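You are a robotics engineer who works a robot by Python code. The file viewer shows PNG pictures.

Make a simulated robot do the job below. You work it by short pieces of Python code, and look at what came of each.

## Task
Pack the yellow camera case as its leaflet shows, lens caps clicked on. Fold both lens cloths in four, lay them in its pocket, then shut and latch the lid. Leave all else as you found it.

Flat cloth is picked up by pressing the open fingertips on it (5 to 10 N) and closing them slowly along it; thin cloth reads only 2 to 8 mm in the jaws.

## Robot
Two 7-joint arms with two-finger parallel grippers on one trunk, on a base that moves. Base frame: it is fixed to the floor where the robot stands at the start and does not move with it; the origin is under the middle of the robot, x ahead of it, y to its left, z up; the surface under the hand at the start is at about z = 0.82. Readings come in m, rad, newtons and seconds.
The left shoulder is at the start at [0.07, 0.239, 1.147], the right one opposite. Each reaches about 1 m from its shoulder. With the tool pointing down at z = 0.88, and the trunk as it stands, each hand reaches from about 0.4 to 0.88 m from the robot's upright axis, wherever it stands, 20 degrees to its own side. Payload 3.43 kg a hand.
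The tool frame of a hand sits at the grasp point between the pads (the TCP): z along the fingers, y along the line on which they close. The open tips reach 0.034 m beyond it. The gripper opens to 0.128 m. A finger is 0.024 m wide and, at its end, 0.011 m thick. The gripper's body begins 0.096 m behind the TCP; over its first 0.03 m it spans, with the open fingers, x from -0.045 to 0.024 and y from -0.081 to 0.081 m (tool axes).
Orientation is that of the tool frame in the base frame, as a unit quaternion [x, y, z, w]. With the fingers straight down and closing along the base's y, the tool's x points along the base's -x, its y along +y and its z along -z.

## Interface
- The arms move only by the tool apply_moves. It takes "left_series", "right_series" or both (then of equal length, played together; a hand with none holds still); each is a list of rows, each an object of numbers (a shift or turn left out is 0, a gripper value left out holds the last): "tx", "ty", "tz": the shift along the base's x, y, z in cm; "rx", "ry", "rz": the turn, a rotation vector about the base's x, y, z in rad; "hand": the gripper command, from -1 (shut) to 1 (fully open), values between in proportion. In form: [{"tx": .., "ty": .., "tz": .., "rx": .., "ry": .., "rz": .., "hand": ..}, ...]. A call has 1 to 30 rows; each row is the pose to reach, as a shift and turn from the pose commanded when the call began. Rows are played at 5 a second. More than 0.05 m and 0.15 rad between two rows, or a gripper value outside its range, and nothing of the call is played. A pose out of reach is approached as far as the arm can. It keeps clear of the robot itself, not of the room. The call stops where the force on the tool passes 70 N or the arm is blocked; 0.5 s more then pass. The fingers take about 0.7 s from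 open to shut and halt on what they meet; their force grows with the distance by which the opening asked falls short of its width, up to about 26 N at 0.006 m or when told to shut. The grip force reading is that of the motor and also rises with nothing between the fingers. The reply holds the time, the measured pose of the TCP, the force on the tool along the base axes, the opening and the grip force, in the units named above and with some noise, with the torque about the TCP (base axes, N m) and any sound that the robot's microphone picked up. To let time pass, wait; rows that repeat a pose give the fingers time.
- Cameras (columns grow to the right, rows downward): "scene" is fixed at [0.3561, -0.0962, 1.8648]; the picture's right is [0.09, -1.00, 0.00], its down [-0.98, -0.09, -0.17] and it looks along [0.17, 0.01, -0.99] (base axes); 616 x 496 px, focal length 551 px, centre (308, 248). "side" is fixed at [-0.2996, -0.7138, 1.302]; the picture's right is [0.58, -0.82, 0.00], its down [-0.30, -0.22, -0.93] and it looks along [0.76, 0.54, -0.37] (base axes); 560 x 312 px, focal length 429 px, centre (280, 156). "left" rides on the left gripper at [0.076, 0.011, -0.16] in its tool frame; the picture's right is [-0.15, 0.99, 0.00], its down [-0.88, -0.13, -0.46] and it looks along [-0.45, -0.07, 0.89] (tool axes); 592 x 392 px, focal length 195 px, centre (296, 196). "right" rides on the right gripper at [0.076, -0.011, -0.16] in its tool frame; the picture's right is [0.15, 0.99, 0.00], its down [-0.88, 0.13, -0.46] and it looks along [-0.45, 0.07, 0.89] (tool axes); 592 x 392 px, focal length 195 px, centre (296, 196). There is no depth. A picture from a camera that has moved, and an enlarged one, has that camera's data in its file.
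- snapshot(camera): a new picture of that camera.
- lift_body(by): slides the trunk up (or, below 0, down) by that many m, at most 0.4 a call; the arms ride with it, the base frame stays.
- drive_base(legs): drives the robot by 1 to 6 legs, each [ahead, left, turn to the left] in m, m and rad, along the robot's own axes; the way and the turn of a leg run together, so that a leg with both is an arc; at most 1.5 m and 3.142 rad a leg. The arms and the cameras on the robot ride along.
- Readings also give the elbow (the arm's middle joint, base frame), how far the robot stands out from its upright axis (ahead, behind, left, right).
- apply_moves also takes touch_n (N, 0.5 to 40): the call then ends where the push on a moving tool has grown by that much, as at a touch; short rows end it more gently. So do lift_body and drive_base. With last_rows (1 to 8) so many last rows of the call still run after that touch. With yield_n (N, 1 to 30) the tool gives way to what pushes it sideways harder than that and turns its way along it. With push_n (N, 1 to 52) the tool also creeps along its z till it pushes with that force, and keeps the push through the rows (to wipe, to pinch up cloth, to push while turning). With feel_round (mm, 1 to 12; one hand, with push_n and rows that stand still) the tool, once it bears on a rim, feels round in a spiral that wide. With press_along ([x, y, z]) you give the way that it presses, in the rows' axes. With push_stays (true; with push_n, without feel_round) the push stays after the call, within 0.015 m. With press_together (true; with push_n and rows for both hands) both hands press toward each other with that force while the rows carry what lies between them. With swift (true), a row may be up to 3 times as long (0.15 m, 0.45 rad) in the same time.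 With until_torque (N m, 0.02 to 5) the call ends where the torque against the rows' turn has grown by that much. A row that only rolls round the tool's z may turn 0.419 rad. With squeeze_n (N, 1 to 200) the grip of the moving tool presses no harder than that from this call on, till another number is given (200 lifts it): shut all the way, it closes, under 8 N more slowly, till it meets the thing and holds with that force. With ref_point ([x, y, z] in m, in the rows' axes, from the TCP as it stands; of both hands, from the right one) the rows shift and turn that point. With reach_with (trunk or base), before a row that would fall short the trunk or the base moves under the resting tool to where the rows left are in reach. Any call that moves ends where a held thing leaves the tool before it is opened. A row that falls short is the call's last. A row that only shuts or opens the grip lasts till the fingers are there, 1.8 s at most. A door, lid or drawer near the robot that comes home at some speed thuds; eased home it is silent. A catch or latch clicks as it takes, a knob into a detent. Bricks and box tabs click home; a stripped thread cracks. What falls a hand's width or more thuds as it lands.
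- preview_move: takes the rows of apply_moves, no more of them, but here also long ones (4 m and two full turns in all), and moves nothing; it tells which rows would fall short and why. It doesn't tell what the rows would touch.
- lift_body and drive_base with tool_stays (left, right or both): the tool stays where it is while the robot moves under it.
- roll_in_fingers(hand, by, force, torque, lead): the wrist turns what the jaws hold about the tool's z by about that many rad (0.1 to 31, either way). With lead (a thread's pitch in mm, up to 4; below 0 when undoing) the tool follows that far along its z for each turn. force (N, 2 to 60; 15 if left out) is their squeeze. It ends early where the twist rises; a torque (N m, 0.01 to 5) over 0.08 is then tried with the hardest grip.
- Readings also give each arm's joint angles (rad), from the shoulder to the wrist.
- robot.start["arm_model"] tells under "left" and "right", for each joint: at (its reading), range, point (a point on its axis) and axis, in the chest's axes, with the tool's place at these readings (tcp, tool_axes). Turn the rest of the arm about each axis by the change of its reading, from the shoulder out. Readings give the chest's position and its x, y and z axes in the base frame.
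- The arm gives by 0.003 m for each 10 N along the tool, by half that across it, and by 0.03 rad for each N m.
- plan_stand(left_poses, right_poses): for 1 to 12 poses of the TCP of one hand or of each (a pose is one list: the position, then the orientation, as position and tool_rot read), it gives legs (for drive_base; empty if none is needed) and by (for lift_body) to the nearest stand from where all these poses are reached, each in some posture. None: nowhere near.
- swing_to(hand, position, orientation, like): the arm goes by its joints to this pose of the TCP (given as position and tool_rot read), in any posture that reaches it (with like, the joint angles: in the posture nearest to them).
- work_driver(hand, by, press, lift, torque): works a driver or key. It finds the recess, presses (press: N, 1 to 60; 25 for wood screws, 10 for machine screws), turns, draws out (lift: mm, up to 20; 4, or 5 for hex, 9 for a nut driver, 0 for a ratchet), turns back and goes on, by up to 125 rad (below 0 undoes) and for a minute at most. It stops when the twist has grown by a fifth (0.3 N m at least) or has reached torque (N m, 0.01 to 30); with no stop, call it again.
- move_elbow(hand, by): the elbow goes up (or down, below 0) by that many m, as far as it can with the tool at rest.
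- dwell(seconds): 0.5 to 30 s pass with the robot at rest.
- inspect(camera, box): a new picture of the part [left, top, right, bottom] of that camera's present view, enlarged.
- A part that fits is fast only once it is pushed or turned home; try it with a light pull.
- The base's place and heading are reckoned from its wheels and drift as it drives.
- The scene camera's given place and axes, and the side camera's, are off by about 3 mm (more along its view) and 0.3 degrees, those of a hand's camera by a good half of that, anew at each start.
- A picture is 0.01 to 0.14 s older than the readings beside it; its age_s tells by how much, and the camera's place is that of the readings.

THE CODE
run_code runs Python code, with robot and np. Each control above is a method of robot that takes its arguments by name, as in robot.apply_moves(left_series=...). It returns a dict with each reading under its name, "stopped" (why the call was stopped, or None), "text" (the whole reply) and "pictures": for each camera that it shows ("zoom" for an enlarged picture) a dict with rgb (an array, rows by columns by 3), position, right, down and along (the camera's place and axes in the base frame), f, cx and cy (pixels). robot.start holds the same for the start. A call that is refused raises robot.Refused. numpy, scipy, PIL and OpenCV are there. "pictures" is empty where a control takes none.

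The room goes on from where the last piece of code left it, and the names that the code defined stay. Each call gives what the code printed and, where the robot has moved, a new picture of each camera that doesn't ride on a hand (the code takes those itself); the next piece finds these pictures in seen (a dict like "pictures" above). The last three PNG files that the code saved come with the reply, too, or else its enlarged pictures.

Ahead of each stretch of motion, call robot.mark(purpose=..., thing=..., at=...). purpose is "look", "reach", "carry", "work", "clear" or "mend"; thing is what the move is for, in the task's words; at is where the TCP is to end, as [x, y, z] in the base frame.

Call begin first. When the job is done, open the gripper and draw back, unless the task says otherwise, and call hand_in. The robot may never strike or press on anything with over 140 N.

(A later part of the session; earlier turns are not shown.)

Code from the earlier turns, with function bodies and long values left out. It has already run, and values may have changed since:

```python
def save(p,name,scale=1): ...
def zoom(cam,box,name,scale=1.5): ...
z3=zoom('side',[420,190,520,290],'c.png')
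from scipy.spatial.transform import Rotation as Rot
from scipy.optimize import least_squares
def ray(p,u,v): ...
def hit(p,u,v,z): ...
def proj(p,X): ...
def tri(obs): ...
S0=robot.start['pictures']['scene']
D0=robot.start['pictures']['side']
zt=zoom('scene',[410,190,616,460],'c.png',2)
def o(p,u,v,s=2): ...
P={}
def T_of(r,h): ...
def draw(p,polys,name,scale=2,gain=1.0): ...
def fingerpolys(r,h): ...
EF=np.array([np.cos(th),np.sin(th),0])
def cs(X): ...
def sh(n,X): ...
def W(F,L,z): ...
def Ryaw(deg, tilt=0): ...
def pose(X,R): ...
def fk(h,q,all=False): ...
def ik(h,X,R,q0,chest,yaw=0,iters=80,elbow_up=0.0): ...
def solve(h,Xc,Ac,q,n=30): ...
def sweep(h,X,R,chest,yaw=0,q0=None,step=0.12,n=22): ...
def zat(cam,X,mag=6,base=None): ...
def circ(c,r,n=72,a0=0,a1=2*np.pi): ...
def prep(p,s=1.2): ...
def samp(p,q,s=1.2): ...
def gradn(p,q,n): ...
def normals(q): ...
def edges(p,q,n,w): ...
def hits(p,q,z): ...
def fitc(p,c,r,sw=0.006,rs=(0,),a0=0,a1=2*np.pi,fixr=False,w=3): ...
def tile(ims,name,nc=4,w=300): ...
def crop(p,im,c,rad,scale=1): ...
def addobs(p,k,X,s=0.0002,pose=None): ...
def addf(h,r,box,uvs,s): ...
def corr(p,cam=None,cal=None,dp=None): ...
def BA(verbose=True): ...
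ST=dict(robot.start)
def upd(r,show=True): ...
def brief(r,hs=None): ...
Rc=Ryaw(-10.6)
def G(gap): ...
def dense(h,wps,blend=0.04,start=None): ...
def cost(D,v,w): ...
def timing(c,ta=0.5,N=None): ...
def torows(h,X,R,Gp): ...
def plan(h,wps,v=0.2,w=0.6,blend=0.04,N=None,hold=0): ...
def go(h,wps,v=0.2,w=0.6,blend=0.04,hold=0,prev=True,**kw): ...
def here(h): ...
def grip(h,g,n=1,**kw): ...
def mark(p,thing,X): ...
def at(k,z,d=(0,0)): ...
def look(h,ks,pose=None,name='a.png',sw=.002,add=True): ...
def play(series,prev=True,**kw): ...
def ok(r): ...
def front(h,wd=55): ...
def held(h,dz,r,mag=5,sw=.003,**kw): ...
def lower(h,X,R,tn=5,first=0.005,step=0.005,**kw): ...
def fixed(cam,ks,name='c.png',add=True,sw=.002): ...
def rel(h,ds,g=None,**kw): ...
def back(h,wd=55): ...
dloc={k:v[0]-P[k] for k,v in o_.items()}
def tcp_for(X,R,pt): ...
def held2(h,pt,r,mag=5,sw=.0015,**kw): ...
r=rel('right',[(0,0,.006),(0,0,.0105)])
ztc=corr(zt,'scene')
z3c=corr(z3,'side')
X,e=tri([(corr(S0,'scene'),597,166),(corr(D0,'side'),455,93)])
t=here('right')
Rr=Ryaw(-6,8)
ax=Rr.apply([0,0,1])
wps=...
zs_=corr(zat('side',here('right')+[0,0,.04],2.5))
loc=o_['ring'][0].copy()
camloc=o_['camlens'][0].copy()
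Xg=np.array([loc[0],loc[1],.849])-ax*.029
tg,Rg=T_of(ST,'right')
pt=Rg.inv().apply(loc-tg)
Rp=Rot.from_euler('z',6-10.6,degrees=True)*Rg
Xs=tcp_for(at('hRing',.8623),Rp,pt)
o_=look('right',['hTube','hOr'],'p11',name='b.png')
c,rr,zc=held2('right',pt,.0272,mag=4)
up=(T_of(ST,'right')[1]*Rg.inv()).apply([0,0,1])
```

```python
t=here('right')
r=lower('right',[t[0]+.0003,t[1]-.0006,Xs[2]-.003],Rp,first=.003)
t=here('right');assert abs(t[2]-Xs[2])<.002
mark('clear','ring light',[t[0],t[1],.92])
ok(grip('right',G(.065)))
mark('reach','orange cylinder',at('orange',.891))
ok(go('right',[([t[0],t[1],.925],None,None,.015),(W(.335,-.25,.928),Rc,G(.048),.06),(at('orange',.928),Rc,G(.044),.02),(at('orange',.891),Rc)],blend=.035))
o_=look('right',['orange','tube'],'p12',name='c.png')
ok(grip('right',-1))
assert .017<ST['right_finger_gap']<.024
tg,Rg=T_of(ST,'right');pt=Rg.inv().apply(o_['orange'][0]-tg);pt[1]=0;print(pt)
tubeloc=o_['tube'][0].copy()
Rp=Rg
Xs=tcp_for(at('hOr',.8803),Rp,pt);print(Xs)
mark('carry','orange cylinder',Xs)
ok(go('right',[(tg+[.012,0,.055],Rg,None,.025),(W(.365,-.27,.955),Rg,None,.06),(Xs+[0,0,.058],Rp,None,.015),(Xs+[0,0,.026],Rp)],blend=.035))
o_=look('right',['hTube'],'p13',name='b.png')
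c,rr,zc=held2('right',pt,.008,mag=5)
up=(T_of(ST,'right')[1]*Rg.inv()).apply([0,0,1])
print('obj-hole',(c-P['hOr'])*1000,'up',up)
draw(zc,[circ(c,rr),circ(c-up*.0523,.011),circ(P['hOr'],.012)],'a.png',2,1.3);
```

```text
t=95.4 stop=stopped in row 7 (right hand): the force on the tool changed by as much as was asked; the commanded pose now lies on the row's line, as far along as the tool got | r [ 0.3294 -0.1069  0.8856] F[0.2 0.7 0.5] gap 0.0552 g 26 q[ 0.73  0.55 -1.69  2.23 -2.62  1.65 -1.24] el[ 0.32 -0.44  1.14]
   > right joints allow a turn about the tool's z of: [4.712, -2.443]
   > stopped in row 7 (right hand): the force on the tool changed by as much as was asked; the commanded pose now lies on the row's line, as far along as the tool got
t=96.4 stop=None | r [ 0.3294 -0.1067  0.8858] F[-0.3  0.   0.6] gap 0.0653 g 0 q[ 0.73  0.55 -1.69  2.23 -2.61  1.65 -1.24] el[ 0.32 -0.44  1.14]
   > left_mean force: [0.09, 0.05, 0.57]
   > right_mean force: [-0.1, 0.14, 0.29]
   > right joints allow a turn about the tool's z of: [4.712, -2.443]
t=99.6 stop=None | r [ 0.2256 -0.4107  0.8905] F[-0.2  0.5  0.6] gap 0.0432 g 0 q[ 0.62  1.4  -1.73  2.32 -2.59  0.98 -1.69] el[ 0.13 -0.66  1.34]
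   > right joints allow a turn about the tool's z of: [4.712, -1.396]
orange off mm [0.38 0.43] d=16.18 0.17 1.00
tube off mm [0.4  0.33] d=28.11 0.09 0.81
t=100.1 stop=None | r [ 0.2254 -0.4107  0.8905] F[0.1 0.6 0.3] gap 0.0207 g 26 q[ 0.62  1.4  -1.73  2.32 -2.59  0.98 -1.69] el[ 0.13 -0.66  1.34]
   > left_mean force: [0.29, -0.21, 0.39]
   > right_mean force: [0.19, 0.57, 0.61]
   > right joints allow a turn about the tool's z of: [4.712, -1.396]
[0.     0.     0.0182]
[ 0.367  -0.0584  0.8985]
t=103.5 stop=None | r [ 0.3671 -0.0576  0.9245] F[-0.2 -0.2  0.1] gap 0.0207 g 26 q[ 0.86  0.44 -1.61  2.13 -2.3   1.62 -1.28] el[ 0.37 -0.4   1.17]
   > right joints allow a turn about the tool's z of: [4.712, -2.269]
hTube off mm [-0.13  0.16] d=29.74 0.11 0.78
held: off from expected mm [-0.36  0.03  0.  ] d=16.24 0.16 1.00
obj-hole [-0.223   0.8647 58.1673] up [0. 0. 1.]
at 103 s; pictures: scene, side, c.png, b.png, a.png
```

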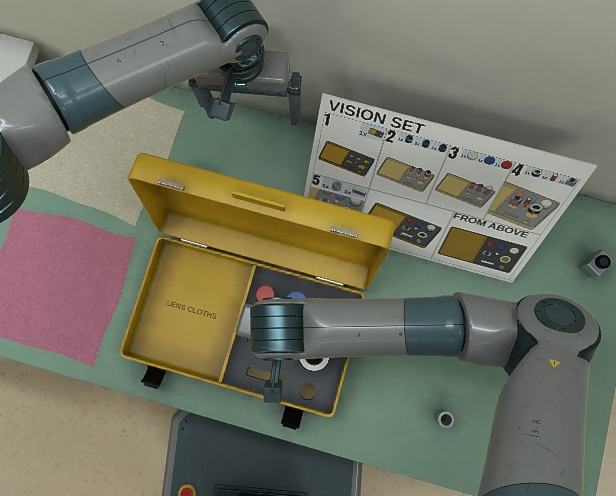

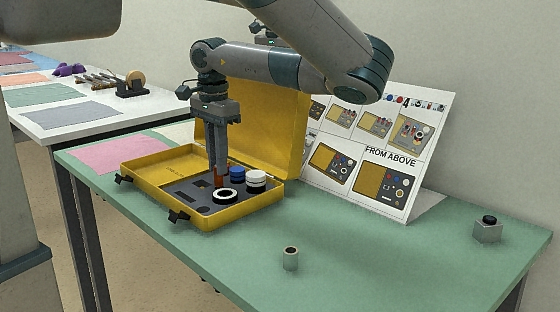

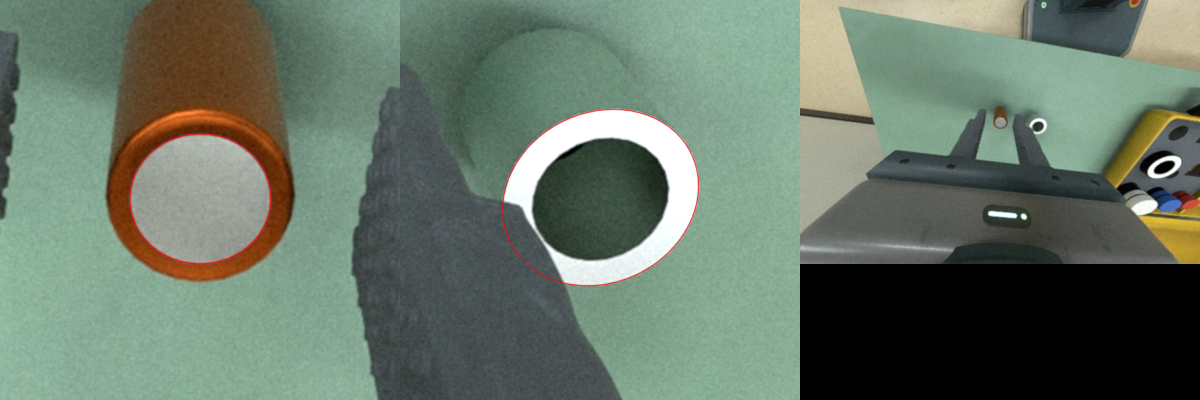

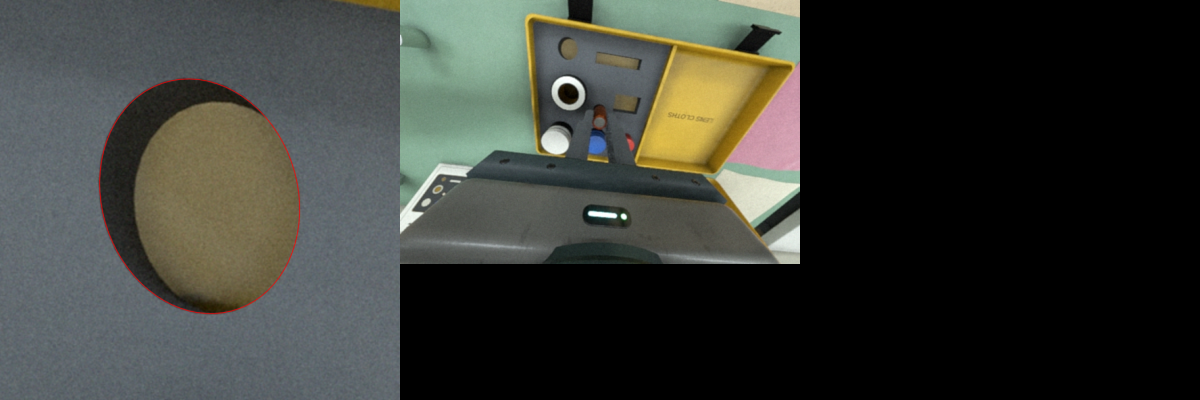

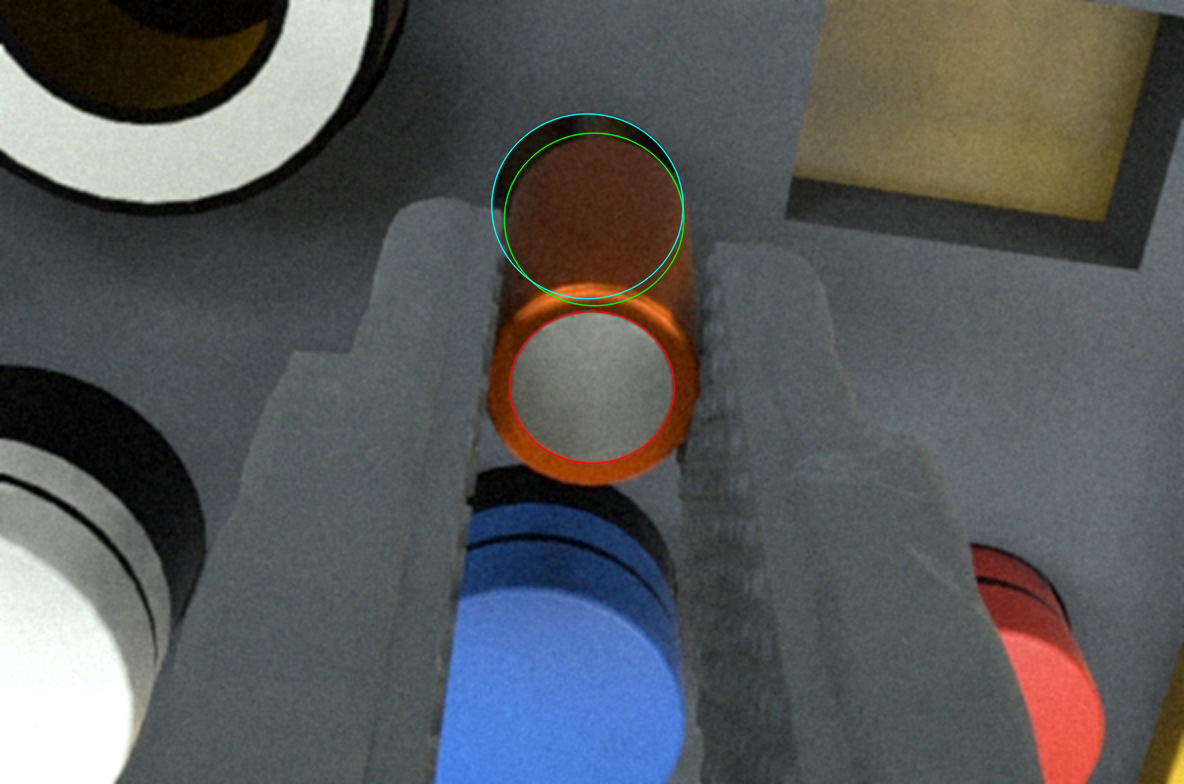

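```python
t=here('right')
r=lower('right',[t[0]+.0001,t[1]-.0007,Xs[2]-.003],Rp,first=.003)
t=here('right');assert abs(t[2]-Xs[2])<.002
mark('clear','orange cylinder',[t[0],t[1],.93])
ok(grip('right',G(.031)))
def rectpts(x,z,n=20,m=.8):
    c,s=np.cos(x[2]),np.sin(x[2]);A=np.array([[c,s,0],[-s,c,0]]);u=np.linspace(-m,m,n);out=[]
    for ax_,sg in((0,1),(1,1),(0,-1),(1,-1)):
        L=np.zeros((n,2));L[:,ax_]=sg*x[3+ax_];L[:,1-ax_]=u*x[4-ax_];out.append(L@A+[x[0],x[1],z])
    return out
def rectpoly(x,z):
    c,s=np.cos(x[2]),np.sin(x[2]);A=np.array([[c,s,0],[-s,c,0]])
    return np.array([[1,1],[-1,1],[-1,-1],[1,-1],[1,1]])*x[3:5]@A+[x[0],x[1],z]
def fitr(p,x,z,w=(6,3,3),sides=(0,1,2,3),fixd=False):
    x=np.array(x,float);x0=x.copy();mpp=np.linalg.norm(np.array([x[0],x[1],z])-p['position'])/p['f']
    for ww in w:
        E=[]
        for i,Q in enumerate(rectpts(x,z,30)):
            if i not in sides: continue
            q=proj(p,Q);e,g,k=edges(p,q,normals(q),ww);k&=g>.35*np.median(g);E.append((i,hits(p,e[k],z)))
        def res(y):
            c,s=np.cos(y[2]),np.sin(y[2]);A=np.array([[c,s],[-s,c]])
            return np.concatenate([((Q[:,:2]-y[:2])@A[i%2]*(1 if i<2 else -1)-y[3+i%2])/mpp for i,Q in E]+[(y[3:]-x0[3:])/(2e-6 if fixd else .003),(y[:2]-x0[:2])/.01])
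        s=least_squares(res,x,loss='soft_l1',f_scale=.6,x_scale=[1e-3,1e-3,.03,1e-3,1e-3]);x=s.x
    print('rect c',x[:2],'yaw %.2f'%np.degrees(x[2]),'size',np.round(x[3:]*2000,1),'res %.2f'%np.median(np.abs(s.fun)))
    return x
def hz(h,X,mag=5):
    b=robot.snapshot(camera=h)['pictures'][h];b['cam']=h;z=zat(h,X,mag,corr(b));return corr(z)
zc=hz('right',P['pCam']);xc=fitr(zc,[P['pCam'][0]+.0008,P['pCam'][1]+.001,np.radians(-10.6),.0155,.0227],.8481,w=(8,4,3))
im1=draw(zc,[rectpoly(xc,.8481)],None,1,1.3)
zc=hz('right',P['pSlot']);xs=fitr(zc,[P['pSlot'][0]+.0008,P['pSlot'][1]+.001,np.radians(-10.6),.0075,.036],.8481,w=(8,4,3))
im2=draw(zc,[rectpoly(xs,.8481)],None,1,1.3)
Rk=Ryaw(-42.9);Xg=np.array([camloc[0],camloc[1],.879])
wps=[([t[0],t[1],.94],None,None,.015),(W(.43,-.40,.945),Ryaw(-28),G(.045),.12),(Xg+[0,0,.05],Rk,G(.05),.02),(Xg+[0,0,.036],Rk)]
mark('reach','camera',Xg)
ok(go('right',wps))
o_=look('right',['camlens'],'p14',name='b.png')
cl=o_['camlens'][0];zc=hz('right',cl);xb=fitr(zc,[cl[0],cl[1],np.radians(-42.9),.0215,.0145],.86,w=(4,3,3))
tile([im1,im2,draw(zc,[rectpoly(xb,.86)],None,1,1.3)],'a.png',2,592)
```

```text
t=105.7 stop=stopped in row 7 (right hand): the force on the tool changed by as much as was asked; the commanded pose now lies on the row's line, as far along as the tool got | r [ 0.3673 -0.0587  0.8989] F[0.2 0.6 0.4] gap 0.0207 g 26 q[ 0.84  0.45 -1.63  2.08 -2.34  1.58 -1.3 ] el[ 0.37 -0.4   1.16]
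   > right joints allow a turn about the tool's z of: [4.887, -2.269]
   > stopped in row 7 (right hand): the force on the tool changed by as much as was asked; the commanded pose now lies on the row's line, as far along as the tool got
t=106.2 stop=None | r [ 0.3672 -0.0584  0.899 ] F[0.3 0.4 0.4] gap 0.0306 g 0 q[ 0.84  0.45 -1.63  2.08 -2.33  1.58 -1.3 ] el[ 0.37 -0.4   1.16]
   > left_mean force: [-0.02, -0.03, 0.38]
   > right_mean force: [0.23, 0.55, 0.29]
   > right joints allow a turn about the tool's z of: [4.887, -2.269]
rect c [ 0.3581 -0.0085] yaw -10.75 size [31.9 46. ] res 0.21
rect c [ 0.2885 -0.0249] yaw -10.70 size [14.4 72. ] res 0.16
t=111.4 stop=None | r [ 0.5479 -0.6207  0.9141] F[0.5 0.7 0.3] gap 0.0485 g 0 q[ 0.96  1.14 -1.44  1.24 -1.68  1.09 -2.29] el[ 0.24 -0.62  1.31]
   > right joints allow a turn about the tool's z of: [5.236, -0.698]
camlens off mm [1.27 0.67] d=16.13 0.13 1.00
rect c [ 0.5474 -0.6201] yaw -43.19 size [43.  27.7] res 0.23
at 111 s; pictures: scene, side, b.png, a.png
```

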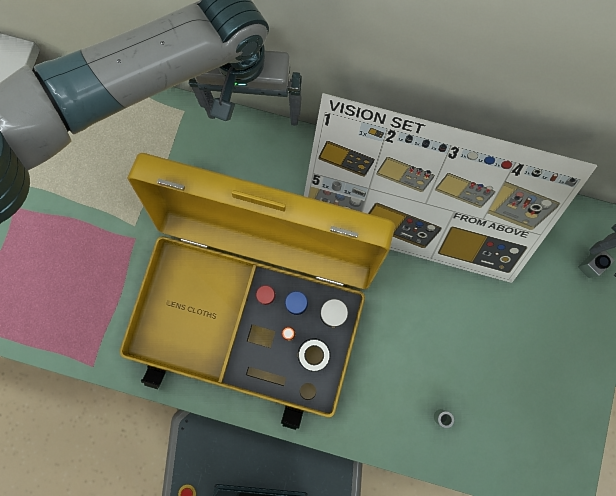

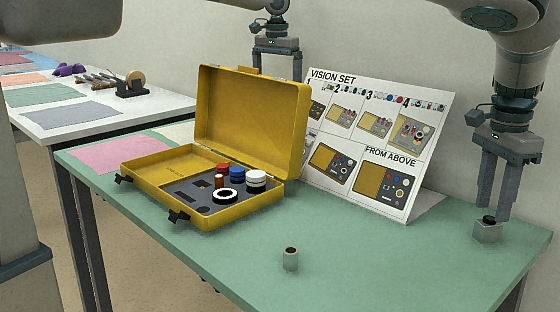

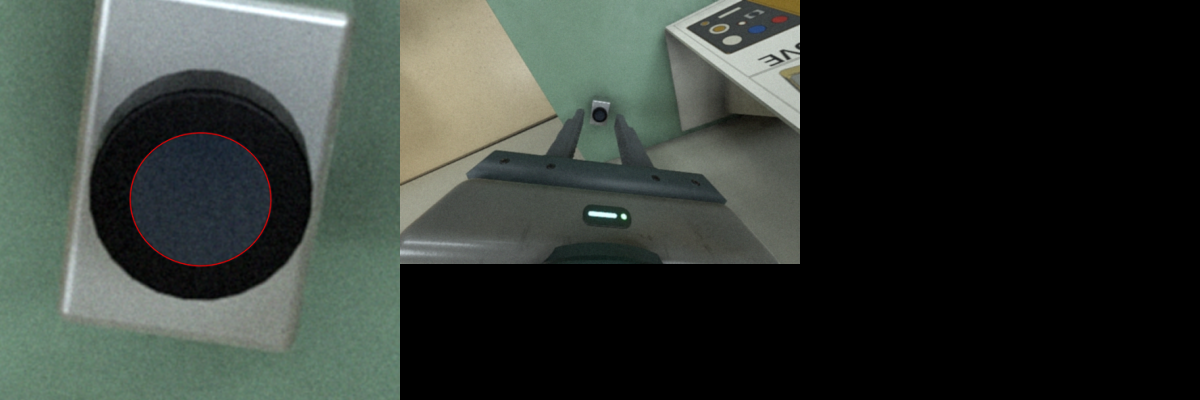

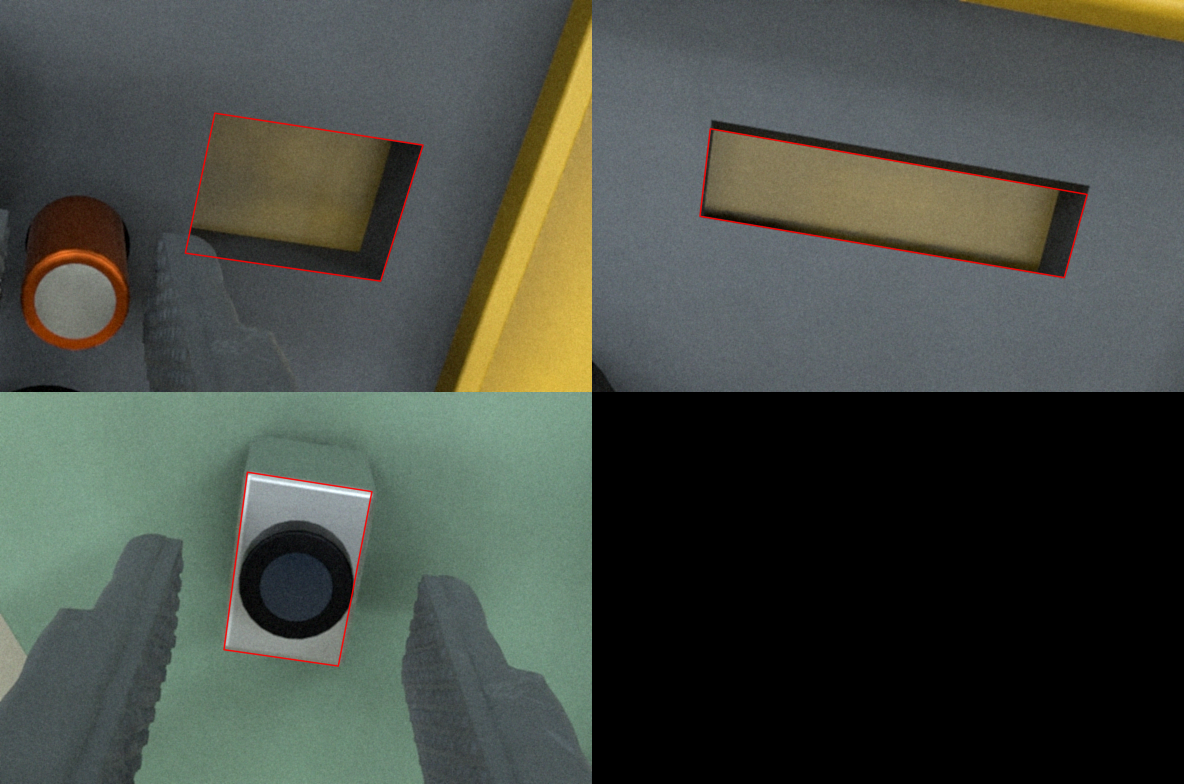

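```python
P['pCam']=np.array([xc[0],xc[1],.8481]);P['pSlot']=np.array([xs[0],xs[1],.8481])-EF*.0008
Rk=Ryaw(-43.1);Xg=np.array([cl[0],cl[1],.879])
ok(go('right',[(Xg,Rk)],v=.08))
ok(grip('right',-1))
assert .025<ST['right_finger_gap']<.032
tg,Rg=T_of(ST,'right');pt=Rg.inv().apply(cl-tg);pt[1]=0;print(pt,Rg.as_euler('zyx',degrees=True))
def yaw_of(R): y=R.apply([0,1,0]);return np.degrees(np.arctan2(y[1],y[0]))-90
Rp=Rot.from_euler('z',-100.7-yaw_of(Rg),degrees=True)*Rg
Xs=tcp_for(at('pCam',.8763),Rp,pt);print(Xs)
mark('carry','camera',Xs)
ok(go('right',[(tg+W(-.01,0,.06),Rg,None,.03),(W(.46,-.43,.955),Ryaw(-58),None,.10),(W(.35,-.15,.96),Ryaw(-88),None,.1),(Xs+[0,0,.068],Rp,None,.018),(Xs+[0,0,.026],Rp)],blend=.035))
o_=look('right',['hTube'],'p15',name='b.png',add=False)
c,rr,zc=held2('right',pt,.008,mag=4)
t,R=T_of(ST,'right');up=(R*Rg.inv()).apply([0,0,1])
print('obj-hole',(c-P['pCam'])*1000,'up',up,'yaw',yaw_of(R))
xb=fitr(zc,[c[0],c[1],np.radians(yaw_of(R)),.0215,.0145],c[2]-.0083,w=(3,3),sides=(0,2))
draw(zc,[circ(c,rr),rectpoly([c[0],c[1],np.radians(yaw_of(R)),.022,.015],c[2]-.0483),rectpoly(xc,.8481)],'a.png',2,1.3)
zc=hz('right',P['pSlot']);xs2=fitr(zc,[*P['pSlot'][:2],np.radians(-10.6),.008,.036],.8481,w=(4,3,3));print('slot off',(xs2[:2]-P['pSlot'][:2])*1000)
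draw(zc,[rectpoly(xs2,.8481)],'c.png',1.5,1.3);
```

```text
t=113.0 stop=None | r [ 0.5478 -0.6191  0.8799] F[-0.3  1.   0.4] gap 0.0485 g 0 q[ 0.92  1.09 -1.44  1.16 -1.67  1.03 -2.32] el[ 0.25 -0.6   1.29]
   > right joints allow a turn about the tool's z of: [5.236, -0.524]
t=113.5 stop=None | r [ 0.5479 -0.6194  0.8797] F[-0.3  0.8  0.8] gap 0.0292 g 26 q[ 0.92  1.09 -1.44  1.15 -1.67  1.04 -2.32] el[ 0.25 -0.6   1.29]
   > left_mean force: [0.06, -0.02, 0.26]
   > right_mean force: [-0.21, 0.89, 0.75]
   > right joints allow a turn about the tool's z of: [5.236, -0.524]
[-0.0004  0.      0.0114] [-136.9292   -0.1066 -179.9579]
[ 0.3582 -0.008   0.8877]
t=119.3 stop=None | r [ 0.3578 -0.0079  0.9143] F[ 0.2  0.7 -0.6] gap 0.0292 g 26 q[ 0.78  0.33 -1.55  2.06 -2.35  1.7   0.29] el[ 0.36 -0.35  1.13]
   > right joints allow a turn about the tool's z of: [3.142, -4.014]
hTube off mm [1.3  0.79] d=29.54 0.92 0.89
held: off from expected mm [1.34 0.41 0.  ] d=16.05 0.25 1.00
obj-hole [ 0.9507  0.5966 54.8264] up [-0.0009 -0.0037  1.    ] yaw -100.5501909866532
rect c [ 0.3591 -0.0078] yaw -101.24 size [42.2 29. ] res 0.29
rect c [ 0.2891 -0.0242] yaw -10.63 size [15.7 71.5] res 0.22
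slot off [1.3434 0.5494]
at 119 s; pictures: scene, side, b.png, a.png, c.png
```

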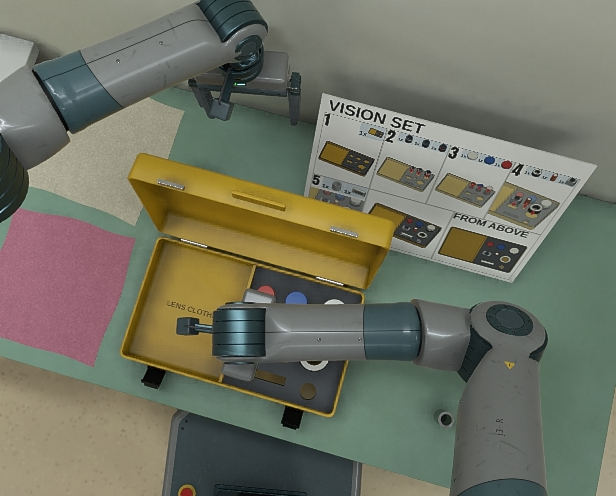

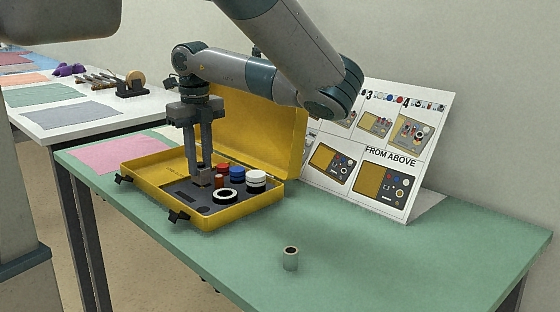

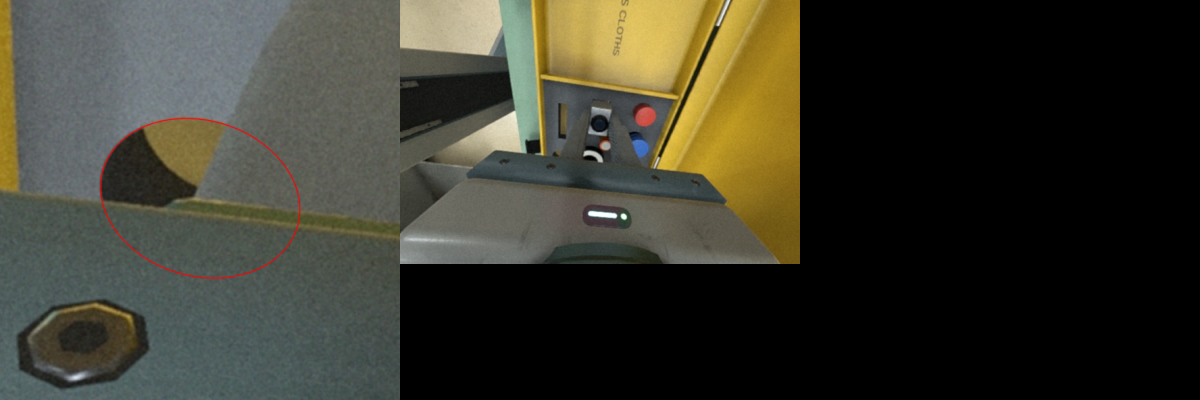

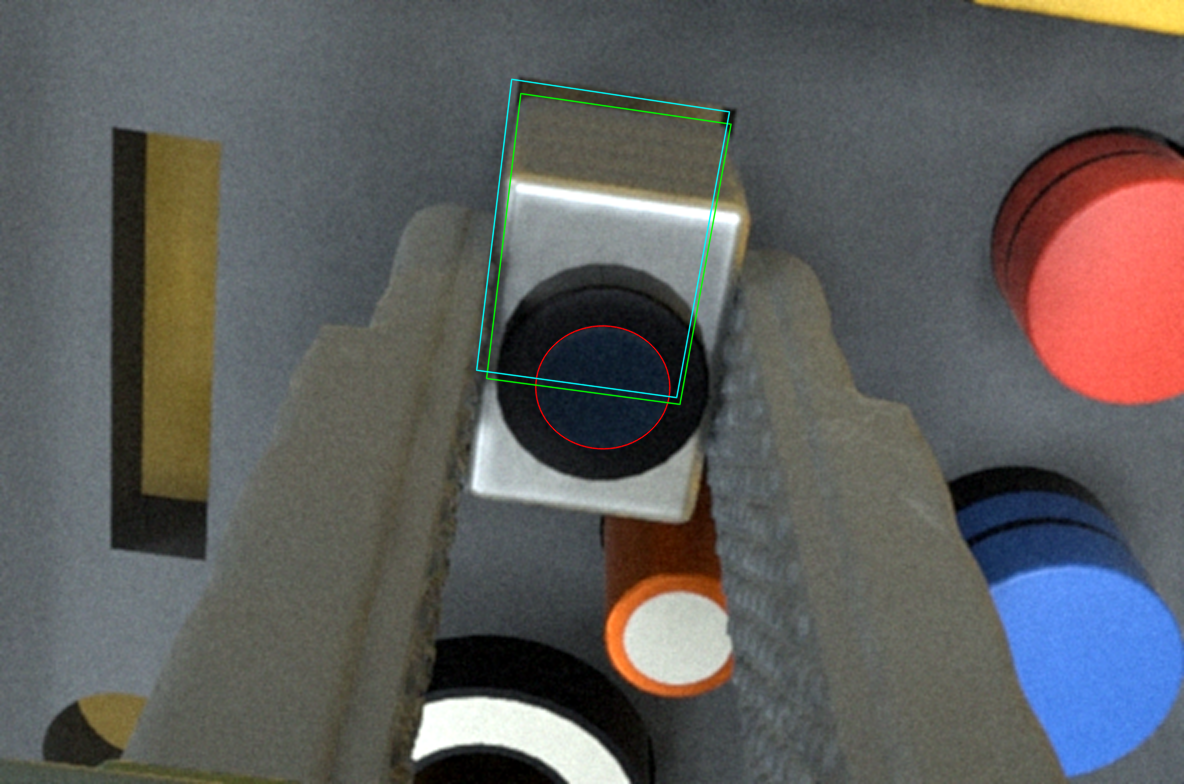

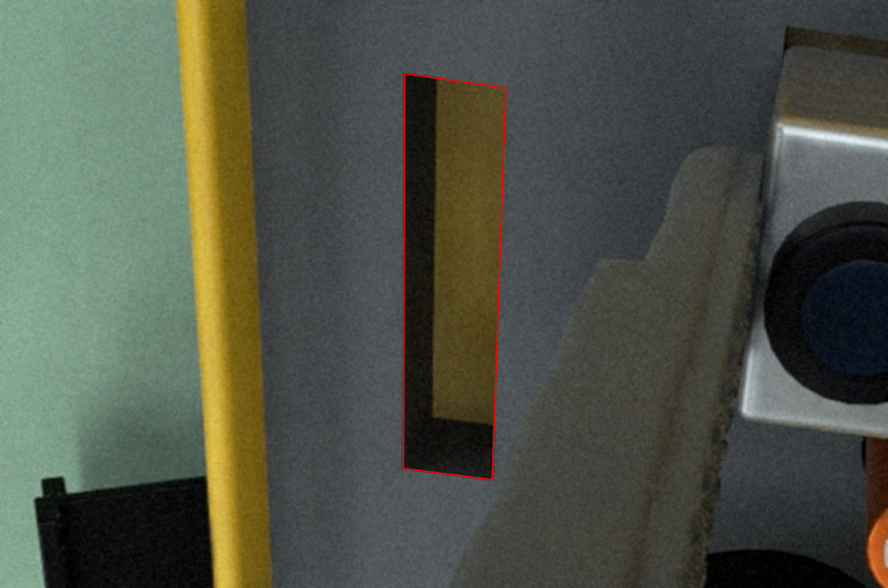

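```python
t=here('right')
r=lower('right',[t[0]+.00035,t[1]-.0002,Xs[2]-.003],Rp,first=.003)
t=here('right');assert abs(t[2]-Xs[2])<.002
mark('clear','camera',[t[0],t[1],.93])
ok(grip('right',G(.040)))
Xg=np.array([tubeloc[0],tubeloc[1],.876])
mark('reach','grey tube',Xg)
ok(go('right',[([t[0],t[1],.938],None,None,.015),(W(.33,-.17,.935),Ryaw(-42),G(.046),.08),(Xg+[0,0,.045],Rc,G(.05),.02),(Xg,Rc)],blend=.035))
o_=look('right',['tube'],'p16',name='c.png',add=False)
ok(grip('right',-1))
assert .023<ST['right_finger_gap']<.030
tg,Rg=T_of(ST,'right');pt=Rg.inv().apply(o_['tube'][0]-tg);pt[1]=0;print(pt)
Rp=Rg
Xs=tcp_for(at('hTube',.8641),Rp,pt);print(Xs)
mark('carry','grey tube',Xs)
ok(go('right',[(tg+[.006,0,.056],Rg,None,.04),(Xs+[0,0,.05],Rp,None,.012),(Xs+[0,0,.026],Rp)],blend=.035))
c,rr,zc=held2('right',pt,.014,mag=4)
up=(T_of(ST,'right')[1]*Rg.inv()).apply([0,0,1])
print('obj-hole',(c-P['hTube'])*1000,'up',up)
draw(zc,[circ(c,rr),circ(c-up*.0361,.014),circ(P['hTube'],.015)],'a.png',2,1.3)
zc=hz('right',P['pSlot']);xs2=fitr(zc,[*P['pSlot'][:2],np.radians(-10.6),.008,.036],.8481,w=(4,3,3));print('slot off',(xs2[:2]-P['pSlot'][:2])*1000)
draw(zc,[rectpoly(xs2,.8481)],'b.png',1.5,1.3);
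```

```text
t=121.5 stop=stopped in row 7 (right hand): the force on the tool changed by as much as was asked; the commanded pose now lies on the row's line, as far along as the tool got | r [ 0.3583 -0.0088  0.8881] F[0.  0.8 0.1] gap 0.0292 g 26 q[ 0.76  0.33 -1.57  2.   -2.39  1.65  0.27] el[ 0.36 -0.35  1.12]
   > right joints allow a turn about the tool's z of: [3.316, -4.014]
   > stopped in row 7 (right hand): the force on the tool changed by as much as was asked; the commanded pose now lies on the row's line, as far along as the tool got
t=122.0 stop=None | r [ 0.3583 -0.009   0.8883] F[0.1 0.4 0.4] gap 0.0403 g 0 q[ 0.76  0.33 -1.57  2.   -2.39  1.65  0.27] el[ 0.36 -0.35  1.12]
   > left_mean force: [0.13, -0.23, 0.26]
   > right_mean force: [0.12, 0.69, 0.09]
   > right joints allow a turn about the tool's z of: [3.316, -4.014]
t=126.8 stop=None | r [ 0.2418 -0.3494  0.8756] F[0.  0.2 0.8] gap 0.0492 g 0 q[ 0.92  1.2  -2.09  2.33 -2.66  1.06 -1.44] el[ 0.21 -0.63  1.3 ]
   > right joints allow a turn about the tool's z of: [5.934, -1.745]
tube off mm [0.37 0.31] d=27.95 0.24 0.98
t=127.5 stop=None | r [ 0.2424 -0.3484  0.8757] F[-0.3  0.8  0.7] gap 0.0269 g 26 q[ 0.92  1.19 -2.09  2.33 -2.65  1.06 -1.44] el[ 0.21 -0.63  1.3 ]
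   > left_mean force: [-0.01, 0.0, 0.26]
   > right_mean force: [-0.24, 0.58, 0.83]
   > right joints allow a turn about the tool's z of: [5.934, -1.745]
[0.0001 0.     0.0196]
[ 0.2682 -0.1025  0.8837]
t=130.2 stop=None | r [ 0.2681 -0.1024  0.9103] F[-0.1  0.4  0.1] gap 0.0269 g 26 q[ 0.91  0.51 -1.92  2.35 -2.45  1.56 -1.  ] el[ 0.37 -0.42  1.18]
   > right joints allow a turn about the tool's z of: [4.712, -2.618]
held: off from expected mm [ 0.4  -0.01  0.  ] d=28.06 0.27 0.99
obj-hole [ 0.3071  0.0052 42.5863] up [0.0002 0.002  1.    ]
rect c [ 0.2879 -0.0246] yaw -10.80 size [15.8 71.8] res 0.22
slot off [0.1384 0.0636]
at 130 s; pictures: scene, side, c.png, a.png, b.png
```

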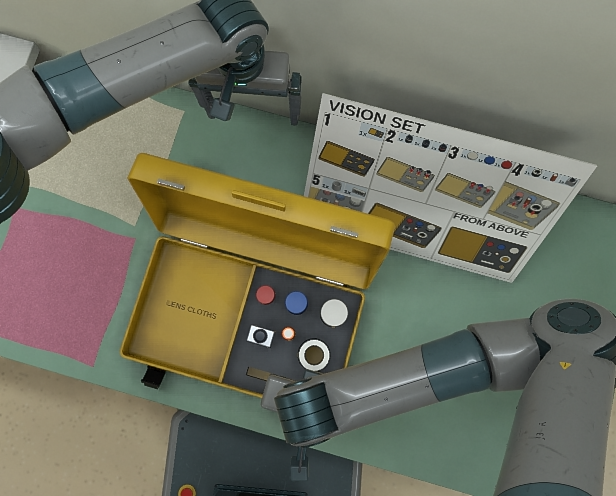

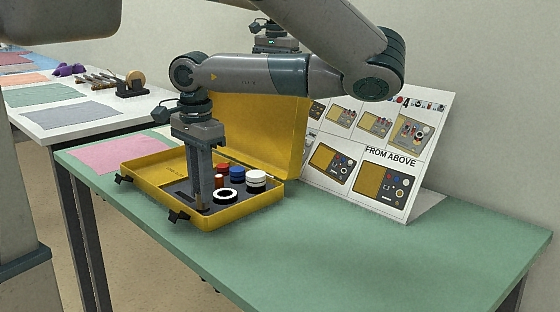

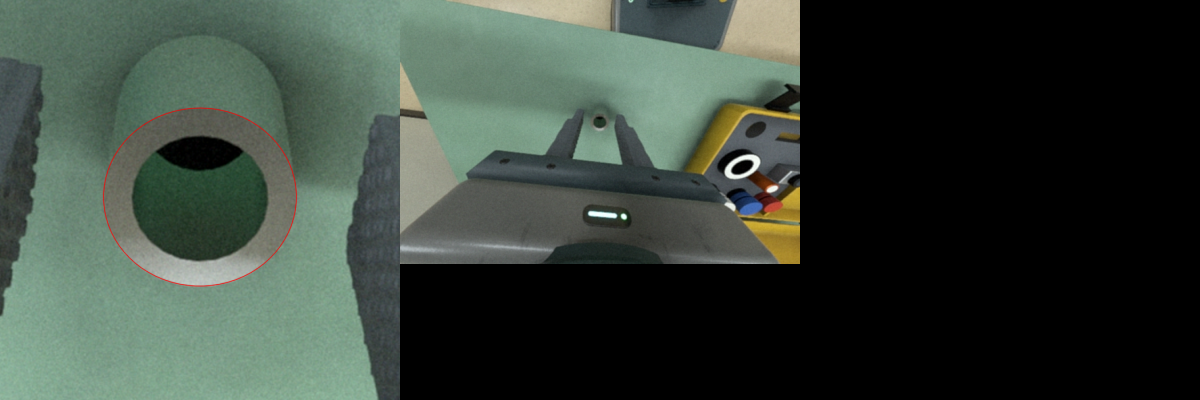

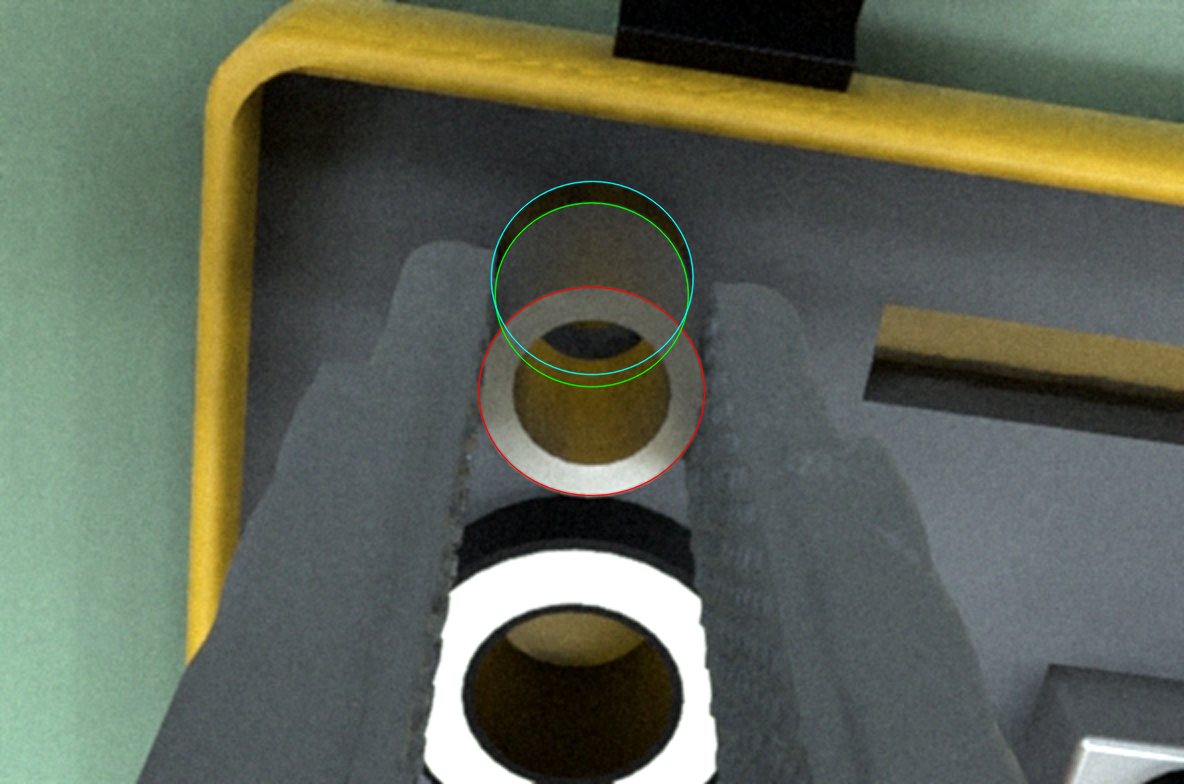

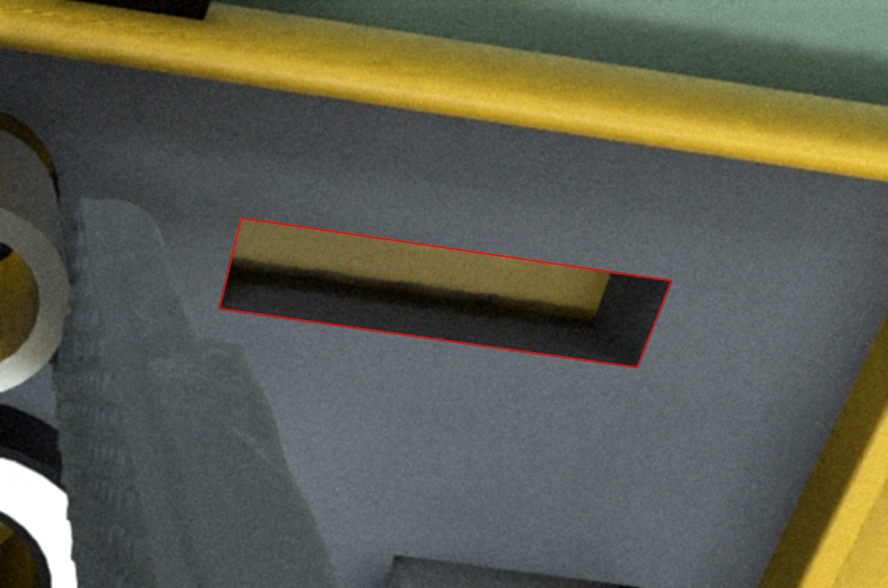

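```python
t=here('right')
r=lower('right',[t[0]-.0002,t[1]+.0001,Xs[2]-.003],Rp,first=.003)
t=here('right');assert abs(t[2]-Xs[2])<.002
mark('clear','grey tube',[t[0],t[1],.93])
ok(grip('right',G(.038)))
zp=hz('left',[.643,.146,.85],5)
xp=fitr(zp,[.6425,.149,np.radians(1.1),.007,.035],.86,w=(20,10,4,3))
c_=rectpoly(xp,.86);draw(zp,[c_,rectpoly(xp,.82)],'a.png',2,1.5);print(cs(c_))
bl=robot.snapshot(camera='left')['pictures']['left'];bl['cam']='left';save(bl,'b.png',2)
zl=zoom('side',[185,50,325,200],'c.png',2)
```

```text
t=132.4 stop=stopped in row 7 (right hand): the force on the tool changed by as much as was asked; the commanded pose now lies on the row's line, as far along as the tool got | r [ 0.2678 -0.1013  0.8837] F[ 0.  -0.2 -0.5] gap 0.0269 g 27 q[ 0.88  0.51 -1.94  2.28 -2.49  1.51 -1.03] el[ 0.36 -0.42  1.17]
   > right joints allow a turn about the tool's z of: [4.887, -2.443]
   > stopped in row 7 (right hand): the force on the tool changed by as much as was asked; the commanded pose now lies on the row's line, as far along as the tool got
t=133.4 stop=None | r [ 0.2679 -0.102   0.8839] F[ 0.1  0.  -0.3] gap 0.0377 g 0 q[ 0.88  0.51 -1.94  2.28 -2.49  1.51 -1.03] el[ 0.36 -0.42  1.17]
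   > left_mean force: [0.01, 0.02, 0.62]
   > right_mean force: [0.17, -0.14, -0.12]
   > right joints allow a turn about the tool's z of: [4.887, -2.443]
rect c [0.6435 0.1496] yaw -6.16 size [15.4 66.6] res 0.73
[[0.6107 0.2982 0.86  ]
 [0.5953 0.297  0.86  ]
 [0.6004 0.2306 0.86  ]
 [0.6157 0.2317 0.86  ]
 [0.6107 0.2982 0.86  ]]
at 133 s; pictures: scene, side, a.png, b.png, c.png
```

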